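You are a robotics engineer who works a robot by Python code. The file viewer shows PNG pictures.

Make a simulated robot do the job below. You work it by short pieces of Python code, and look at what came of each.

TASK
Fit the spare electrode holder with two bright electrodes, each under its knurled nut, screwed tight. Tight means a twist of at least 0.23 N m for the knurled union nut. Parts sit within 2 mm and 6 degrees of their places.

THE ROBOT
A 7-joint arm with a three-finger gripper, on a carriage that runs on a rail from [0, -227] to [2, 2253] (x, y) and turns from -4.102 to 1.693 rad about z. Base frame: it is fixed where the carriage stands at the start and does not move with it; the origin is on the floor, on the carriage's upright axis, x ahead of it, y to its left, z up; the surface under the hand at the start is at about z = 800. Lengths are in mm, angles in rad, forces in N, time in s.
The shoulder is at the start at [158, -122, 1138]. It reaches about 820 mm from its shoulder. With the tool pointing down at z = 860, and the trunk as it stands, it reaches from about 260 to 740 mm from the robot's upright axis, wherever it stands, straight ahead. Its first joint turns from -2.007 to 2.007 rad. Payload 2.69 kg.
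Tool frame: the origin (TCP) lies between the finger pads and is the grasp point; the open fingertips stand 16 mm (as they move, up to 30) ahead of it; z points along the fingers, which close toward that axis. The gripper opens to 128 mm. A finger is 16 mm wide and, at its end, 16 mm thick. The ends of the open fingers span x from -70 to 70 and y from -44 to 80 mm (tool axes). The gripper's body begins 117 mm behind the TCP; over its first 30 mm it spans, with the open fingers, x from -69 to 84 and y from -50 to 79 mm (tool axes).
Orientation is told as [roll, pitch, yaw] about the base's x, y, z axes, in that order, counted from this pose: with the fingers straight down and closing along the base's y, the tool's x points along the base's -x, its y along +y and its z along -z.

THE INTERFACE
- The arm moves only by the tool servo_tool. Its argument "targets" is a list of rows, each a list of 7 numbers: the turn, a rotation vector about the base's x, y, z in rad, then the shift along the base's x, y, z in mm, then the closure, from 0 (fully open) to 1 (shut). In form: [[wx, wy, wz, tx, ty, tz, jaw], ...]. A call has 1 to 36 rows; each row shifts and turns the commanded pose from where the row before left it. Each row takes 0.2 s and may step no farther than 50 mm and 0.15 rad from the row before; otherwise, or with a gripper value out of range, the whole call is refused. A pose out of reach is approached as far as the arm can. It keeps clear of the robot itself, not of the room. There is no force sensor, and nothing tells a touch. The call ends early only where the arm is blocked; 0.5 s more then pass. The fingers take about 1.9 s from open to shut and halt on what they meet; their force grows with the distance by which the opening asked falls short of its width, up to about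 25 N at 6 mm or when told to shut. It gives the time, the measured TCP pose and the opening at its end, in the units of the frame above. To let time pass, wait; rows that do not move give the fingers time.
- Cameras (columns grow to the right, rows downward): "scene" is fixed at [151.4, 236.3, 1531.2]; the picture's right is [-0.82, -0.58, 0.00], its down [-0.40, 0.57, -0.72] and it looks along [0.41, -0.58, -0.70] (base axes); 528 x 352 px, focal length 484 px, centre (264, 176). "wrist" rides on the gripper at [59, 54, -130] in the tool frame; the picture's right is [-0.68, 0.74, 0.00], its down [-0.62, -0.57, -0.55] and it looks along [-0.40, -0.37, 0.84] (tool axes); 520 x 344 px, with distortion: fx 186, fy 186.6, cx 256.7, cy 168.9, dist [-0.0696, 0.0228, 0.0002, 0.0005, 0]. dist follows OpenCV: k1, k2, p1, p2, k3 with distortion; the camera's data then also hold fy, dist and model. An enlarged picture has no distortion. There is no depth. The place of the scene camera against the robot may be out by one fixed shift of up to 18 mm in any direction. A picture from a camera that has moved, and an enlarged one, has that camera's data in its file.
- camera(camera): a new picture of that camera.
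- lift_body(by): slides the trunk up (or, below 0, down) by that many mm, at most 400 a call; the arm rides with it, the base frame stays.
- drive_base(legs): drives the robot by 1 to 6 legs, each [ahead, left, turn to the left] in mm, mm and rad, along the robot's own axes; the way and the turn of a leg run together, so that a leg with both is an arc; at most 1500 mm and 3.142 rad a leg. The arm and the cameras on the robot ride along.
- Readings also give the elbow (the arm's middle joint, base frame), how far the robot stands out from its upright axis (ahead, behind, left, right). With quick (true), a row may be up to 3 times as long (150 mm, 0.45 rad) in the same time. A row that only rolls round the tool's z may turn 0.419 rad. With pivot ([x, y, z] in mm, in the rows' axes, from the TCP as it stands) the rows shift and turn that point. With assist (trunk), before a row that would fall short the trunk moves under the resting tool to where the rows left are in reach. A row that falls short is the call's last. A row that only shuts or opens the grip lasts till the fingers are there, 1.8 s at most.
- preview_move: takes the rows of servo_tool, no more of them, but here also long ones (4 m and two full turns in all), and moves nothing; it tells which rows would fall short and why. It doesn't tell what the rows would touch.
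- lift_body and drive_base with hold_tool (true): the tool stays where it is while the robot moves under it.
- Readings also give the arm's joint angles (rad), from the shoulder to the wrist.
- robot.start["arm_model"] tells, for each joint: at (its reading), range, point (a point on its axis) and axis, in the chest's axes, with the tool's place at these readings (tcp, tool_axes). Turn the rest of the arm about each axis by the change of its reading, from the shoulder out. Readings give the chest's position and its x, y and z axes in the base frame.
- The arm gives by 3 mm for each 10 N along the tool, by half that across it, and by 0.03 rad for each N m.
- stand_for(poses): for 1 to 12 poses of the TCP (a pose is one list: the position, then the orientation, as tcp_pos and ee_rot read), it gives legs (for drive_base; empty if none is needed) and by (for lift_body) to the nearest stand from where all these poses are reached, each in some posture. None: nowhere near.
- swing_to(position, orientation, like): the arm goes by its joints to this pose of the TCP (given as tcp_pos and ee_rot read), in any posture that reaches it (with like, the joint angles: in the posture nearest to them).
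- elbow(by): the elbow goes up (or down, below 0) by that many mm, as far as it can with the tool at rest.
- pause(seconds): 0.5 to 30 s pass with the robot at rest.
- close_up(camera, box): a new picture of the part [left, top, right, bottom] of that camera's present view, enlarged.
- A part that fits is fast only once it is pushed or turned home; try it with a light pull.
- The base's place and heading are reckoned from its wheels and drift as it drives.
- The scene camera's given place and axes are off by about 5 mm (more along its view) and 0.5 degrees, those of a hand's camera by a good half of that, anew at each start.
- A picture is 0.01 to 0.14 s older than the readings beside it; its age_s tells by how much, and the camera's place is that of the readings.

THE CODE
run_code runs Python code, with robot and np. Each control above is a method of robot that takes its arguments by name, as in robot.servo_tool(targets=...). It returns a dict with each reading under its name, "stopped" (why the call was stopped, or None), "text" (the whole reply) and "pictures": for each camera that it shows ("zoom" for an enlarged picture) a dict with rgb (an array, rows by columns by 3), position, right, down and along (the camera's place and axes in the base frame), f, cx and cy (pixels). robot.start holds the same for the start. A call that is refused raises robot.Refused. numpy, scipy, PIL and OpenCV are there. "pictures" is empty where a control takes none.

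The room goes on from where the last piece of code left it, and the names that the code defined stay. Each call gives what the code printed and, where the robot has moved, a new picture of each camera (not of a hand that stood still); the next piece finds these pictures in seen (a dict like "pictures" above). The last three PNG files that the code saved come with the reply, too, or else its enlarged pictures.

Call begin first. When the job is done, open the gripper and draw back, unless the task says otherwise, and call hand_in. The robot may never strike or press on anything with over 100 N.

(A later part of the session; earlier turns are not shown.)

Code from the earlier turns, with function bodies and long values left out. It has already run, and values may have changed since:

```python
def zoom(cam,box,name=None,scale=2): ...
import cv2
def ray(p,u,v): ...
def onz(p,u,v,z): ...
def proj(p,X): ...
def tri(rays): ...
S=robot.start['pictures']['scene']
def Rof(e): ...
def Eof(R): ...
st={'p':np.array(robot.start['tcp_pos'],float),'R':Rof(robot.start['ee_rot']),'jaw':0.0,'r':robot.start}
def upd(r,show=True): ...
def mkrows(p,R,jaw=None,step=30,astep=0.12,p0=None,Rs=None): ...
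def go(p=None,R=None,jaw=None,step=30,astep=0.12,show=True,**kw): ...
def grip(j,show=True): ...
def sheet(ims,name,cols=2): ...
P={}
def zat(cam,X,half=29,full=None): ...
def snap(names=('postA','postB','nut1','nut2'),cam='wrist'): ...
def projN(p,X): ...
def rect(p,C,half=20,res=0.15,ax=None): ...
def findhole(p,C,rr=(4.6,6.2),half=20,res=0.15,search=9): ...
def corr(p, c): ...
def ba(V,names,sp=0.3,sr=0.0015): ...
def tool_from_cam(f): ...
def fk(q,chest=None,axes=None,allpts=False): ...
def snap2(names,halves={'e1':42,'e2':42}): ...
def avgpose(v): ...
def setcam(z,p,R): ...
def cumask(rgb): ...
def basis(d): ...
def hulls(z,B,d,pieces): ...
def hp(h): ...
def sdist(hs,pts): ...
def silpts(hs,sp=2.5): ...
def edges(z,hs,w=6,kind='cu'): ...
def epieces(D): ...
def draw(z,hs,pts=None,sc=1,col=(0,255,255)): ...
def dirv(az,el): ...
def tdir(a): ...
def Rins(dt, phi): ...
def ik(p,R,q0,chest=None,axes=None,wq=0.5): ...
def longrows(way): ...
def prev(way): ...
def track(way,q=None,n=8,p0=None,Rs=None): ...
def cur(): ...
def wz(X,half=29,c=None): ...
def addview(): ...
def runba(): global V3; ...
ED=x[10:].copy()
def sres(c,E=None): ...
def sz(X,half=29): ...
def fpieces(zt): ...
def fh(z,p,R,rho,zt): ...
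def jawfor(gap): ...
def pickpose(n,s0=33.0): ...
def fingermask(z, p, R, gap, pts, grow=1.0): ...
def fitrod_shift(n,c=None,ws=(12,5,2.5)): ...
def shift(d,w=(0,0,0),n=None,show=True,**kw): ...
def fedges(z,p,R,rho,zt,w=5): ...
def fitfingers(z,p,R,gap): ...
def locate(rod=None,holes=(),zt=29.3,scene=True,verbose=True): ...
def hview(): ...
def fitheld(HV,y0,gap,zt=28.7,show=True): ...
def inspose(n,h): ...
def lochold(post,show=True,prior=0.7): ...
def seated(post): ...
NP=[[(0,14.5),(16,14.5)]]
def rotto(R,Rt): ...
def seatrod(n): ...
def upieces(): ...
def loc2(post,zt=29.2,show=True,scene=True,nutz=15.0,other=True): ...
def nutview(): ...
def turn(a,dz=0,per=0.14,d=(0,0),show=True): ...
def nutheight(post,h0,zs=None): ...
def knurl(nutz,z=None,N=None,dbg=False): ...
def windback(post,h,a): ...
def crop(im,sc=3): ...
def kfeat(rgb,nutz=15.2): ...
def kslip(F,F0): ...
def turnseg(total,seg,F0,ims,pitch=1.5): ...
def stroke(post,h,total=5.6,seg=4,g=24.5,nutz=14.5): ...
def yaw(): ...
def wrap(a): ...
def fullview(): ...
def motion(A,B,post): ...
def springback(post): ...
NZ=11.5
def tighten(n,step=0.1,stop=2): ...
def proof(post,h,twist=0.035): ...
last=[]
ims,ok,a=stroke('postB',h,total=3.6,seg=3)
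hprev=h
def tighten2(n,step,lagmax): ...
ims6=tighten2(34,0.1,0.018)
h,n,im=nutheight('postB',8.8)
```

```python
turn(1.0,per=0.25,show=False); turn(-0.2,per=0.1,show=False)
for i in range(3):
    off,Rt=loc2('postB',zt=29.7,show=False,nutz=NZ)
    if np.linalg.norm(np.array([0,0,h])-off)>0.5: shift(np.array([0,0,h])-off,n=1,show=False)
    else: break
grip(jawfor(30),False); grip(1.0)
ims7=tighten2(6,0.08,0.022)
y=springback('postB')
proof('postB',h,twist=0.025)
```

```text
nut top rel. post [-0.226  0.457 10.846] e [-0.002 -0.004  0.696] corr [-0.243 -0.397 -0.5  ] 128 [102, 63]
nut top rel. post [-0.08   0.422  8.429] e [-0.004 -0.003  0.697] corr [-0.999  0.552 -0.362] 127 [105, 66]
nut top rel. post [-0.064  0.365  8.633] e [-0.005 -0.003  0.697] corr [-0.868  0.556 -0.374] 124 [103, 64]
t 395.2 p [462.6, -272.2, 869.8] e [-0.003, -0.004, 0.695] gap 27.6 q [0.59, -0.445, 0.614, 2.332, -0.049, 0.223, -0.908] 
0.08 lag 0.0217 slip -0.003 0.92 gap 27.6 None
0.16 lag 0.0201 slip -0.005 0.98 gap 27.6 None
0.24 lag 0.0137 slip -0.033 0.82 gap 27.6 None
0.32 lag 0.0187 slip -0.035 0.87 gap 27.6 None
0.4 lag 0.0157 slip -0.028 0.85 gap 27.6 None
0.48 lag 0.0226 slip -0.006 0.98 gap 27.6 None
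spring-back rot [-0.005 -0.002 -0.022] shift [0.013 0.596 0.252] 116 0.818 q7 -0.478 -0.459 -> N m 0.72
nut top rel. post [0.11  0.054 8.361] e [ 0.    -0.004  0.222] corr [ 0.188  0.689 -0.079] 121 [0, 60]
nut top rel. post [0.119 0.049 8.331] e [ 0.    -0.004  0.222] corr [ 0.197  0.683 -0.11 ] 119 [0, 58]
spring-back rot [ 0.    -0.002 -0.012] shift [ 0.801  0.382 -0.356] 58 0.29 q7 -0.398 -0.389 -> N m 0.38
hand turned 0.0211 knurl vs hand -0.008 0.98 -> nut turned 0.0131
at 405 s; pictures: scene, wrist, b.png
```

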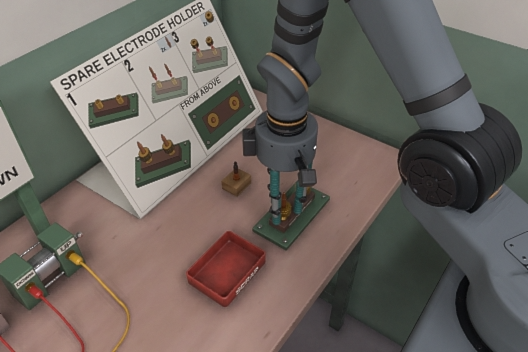

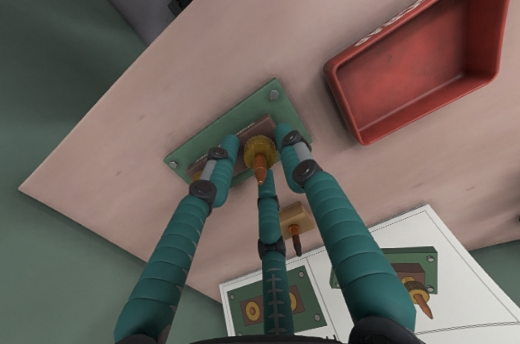

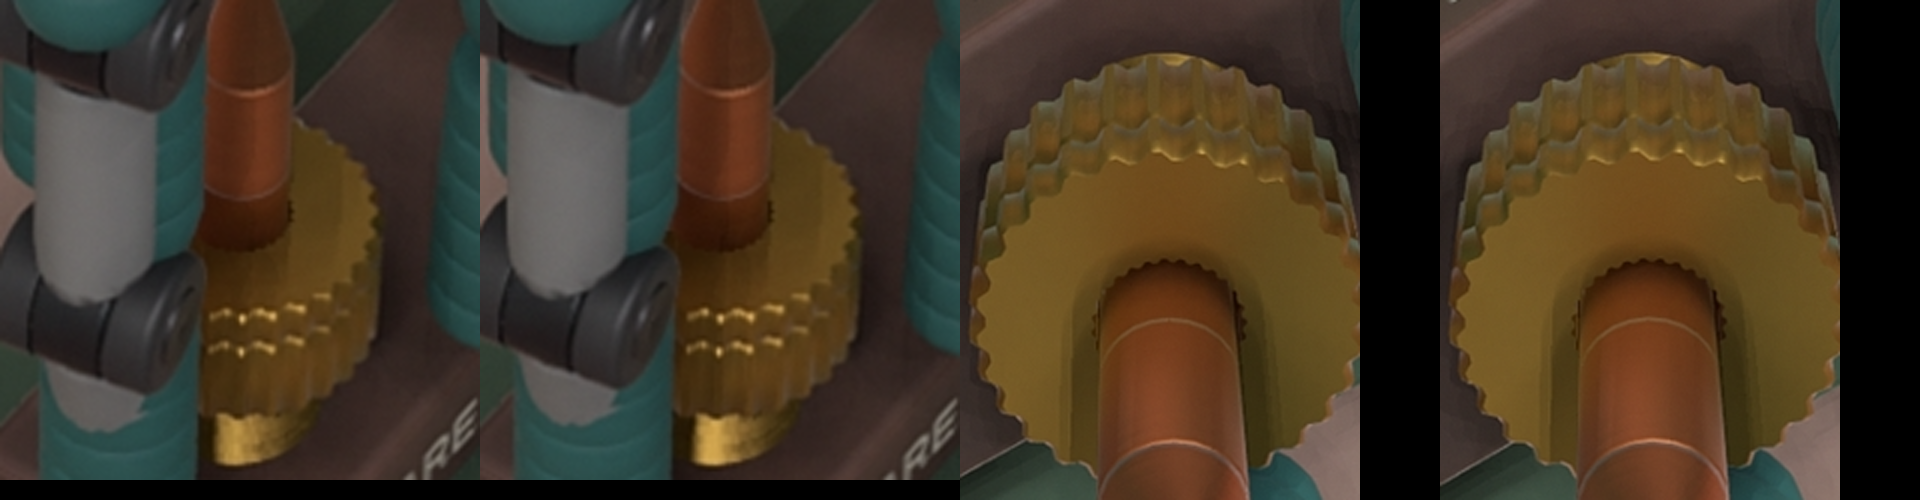

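```python
go(st['p']+[0,0,110],st['R'],step=15)
grip(0.0)
go([400,-300,1000],Rof([0,0,0.8]),step=20)
c=cur(); zw=wz(np.array([461.6,-308,860.]),half=48,c=c); zs=sz(np.array([461.6,-308,855.]),half=36)
out=[]
for n in ('postA','postB'):
    h,k,_=nutheight(n,8.8); z=sz(P[n]+[0,0,15]); B,d=seatrod(n); t=np.zeros(3)
    e,teal=edges(z,hulls(z,B,d,upieces()),5); print(n,'nut top',round(h,2),'electrode outline error px',np.median(np.abs(sdist(hulls(z,B,d,epieces(ED)),e))).round(2))
    out.append(draw(z,hulls(z,B,d,upieces())+hulls(z,P[n]+[0,0,9],[0,0,-1],NP),sc=1.8))
sheet([cv2.resize(x['rgb'],None,fx=1.8,fy=1.8,interpolation=cv2.INTER_CUBIC) for x in (zw,zs)]+out,'a.png')
go([380,-330,1060],Rof([0,0,0.3]),step=25)
now=robot.camera(camera='scene')['pictures']['scene']['rgb']
sheet([S['rgb'],now],'b.png')
```

```text
t 406.9 p [462.7, -275.1, 980.5] e [-0.001, -0.003, 0.15] gap 39.5 q [0.513, -0.325, 0.241, 2.264, -0.19, 0.737, -0.527] 
t 408.2 p [462.8, -275.3, 980.4] e [-0.001, -0.001, 0.148] gap 127.4 q [0.513, -0.323, 0.243, 2.262, -0.19, 0.738, -0.527] 
t 409.9 p [400.5, -298.4, 1000.6] e [-0.004, -0.007, 0.803] gap 127.4 q [0.709, -0.485, 0.056, 2.416, -0.195, 0.77, -1.23] 
postA nut top 8.8 electrode outline error px 1.0
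postB nut top 8.73 electrode outline error px 0.5
t 411.4 p [378.9, -330.8, 1060.4] e [0.005, 0.003, 0.291] gap 127.4 q [0.763, -0.41, -0.087, 2.276, -0.302, 1.124, -0.949]
at 411 s; pictures: scene, wrist, a.png, b.png
```

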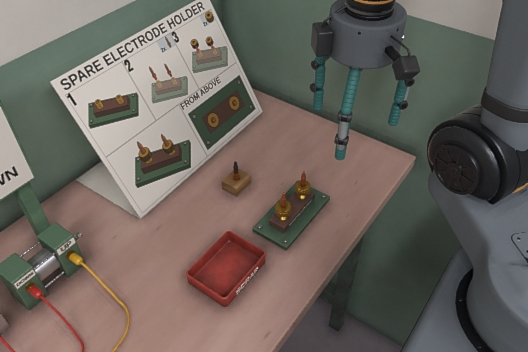

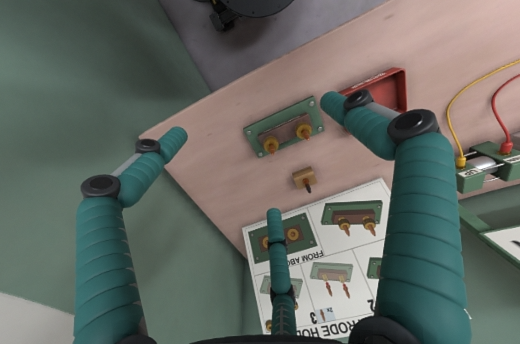

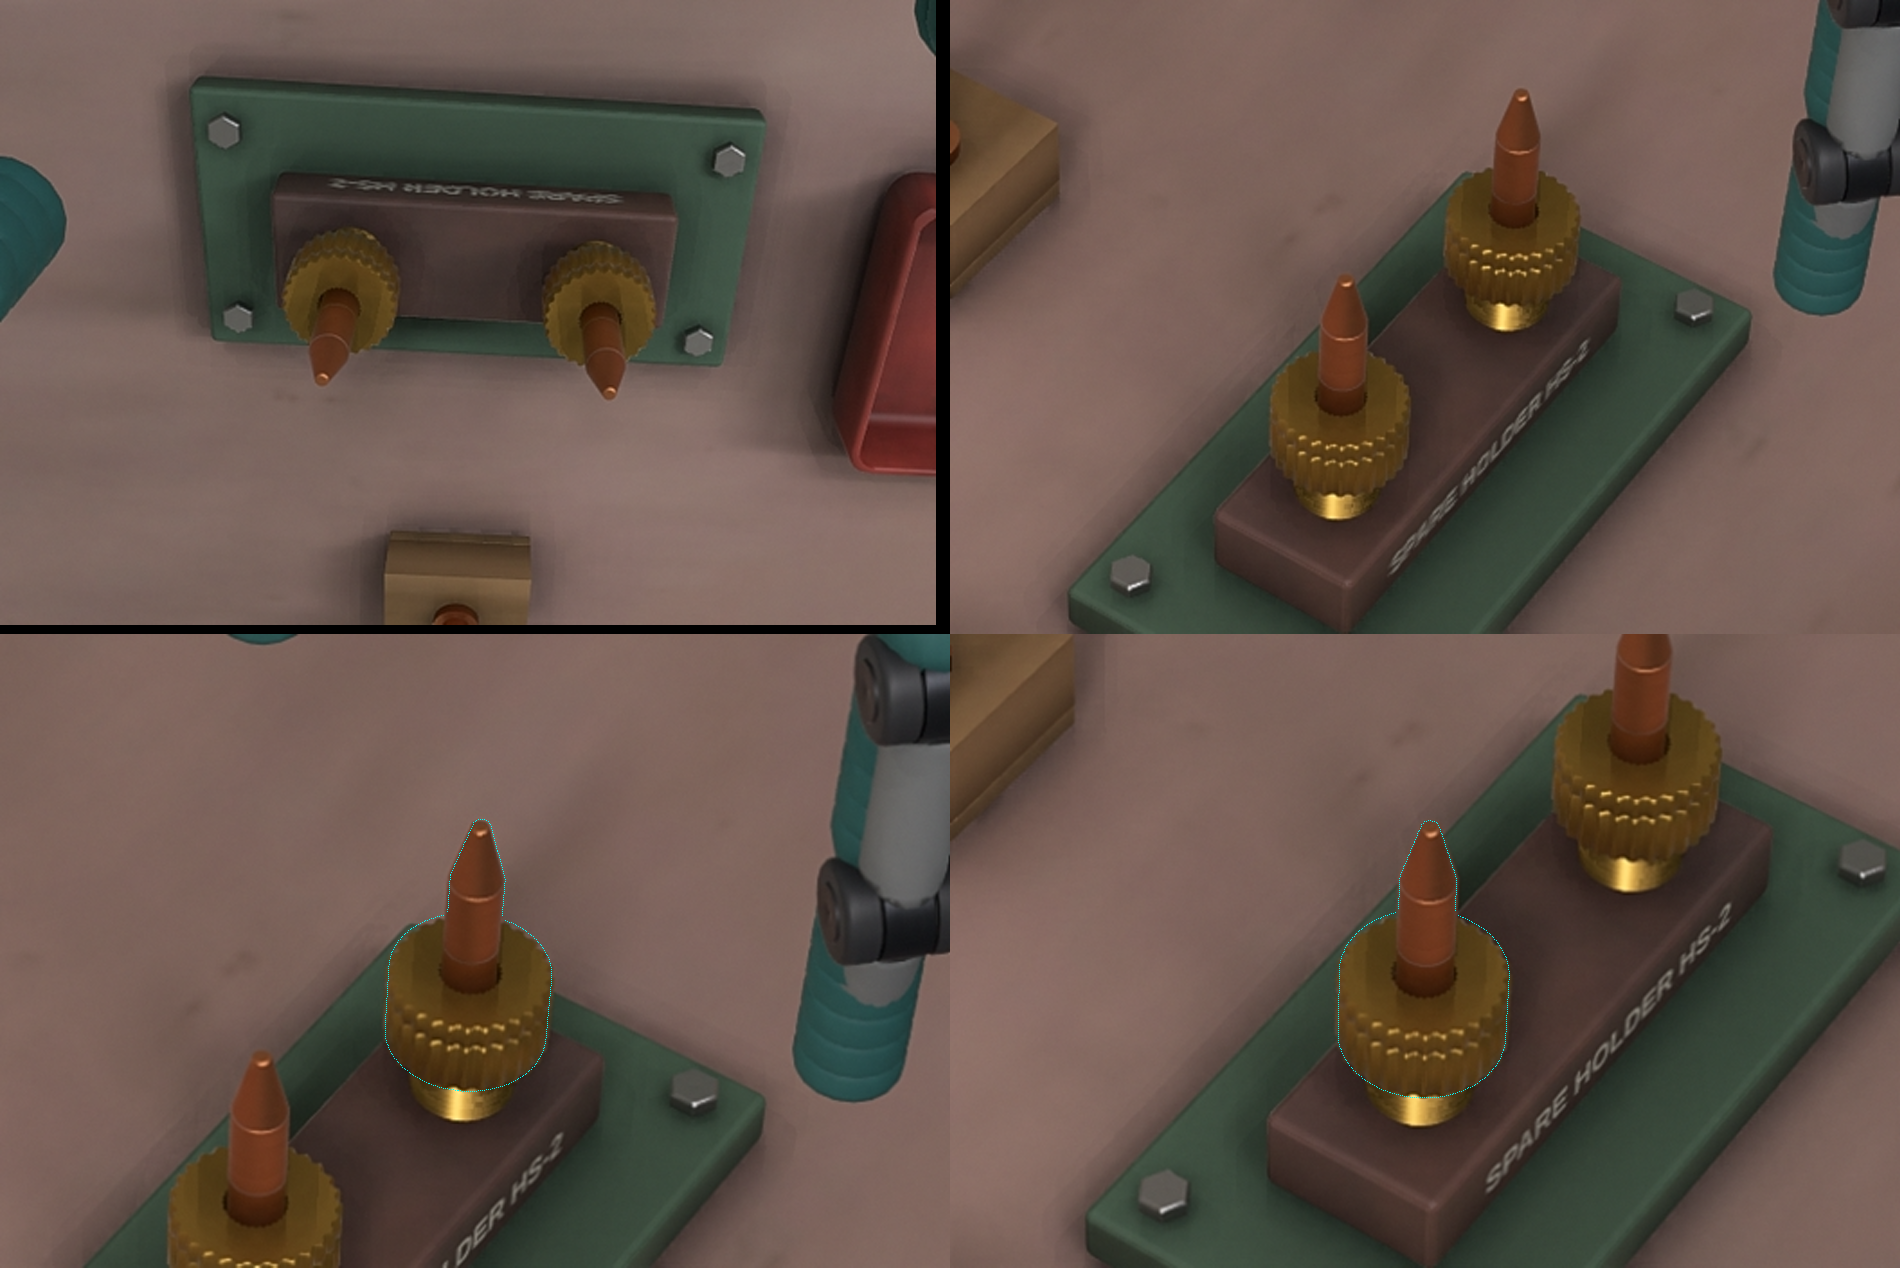

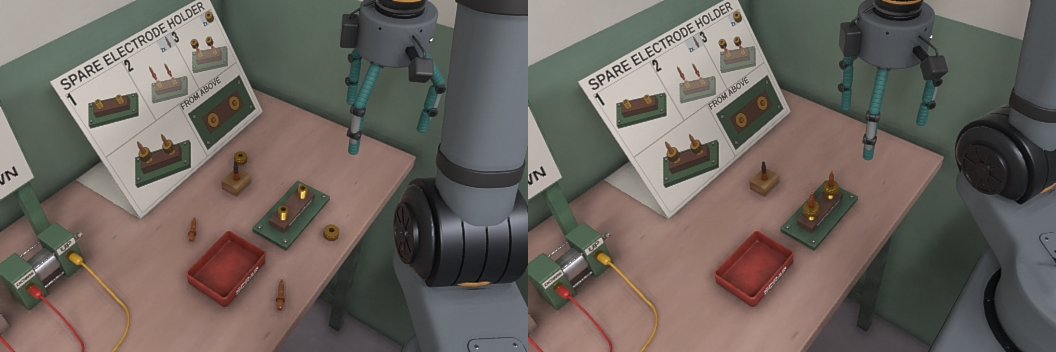

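Request:
hand_in()

```text
Handed in.
```

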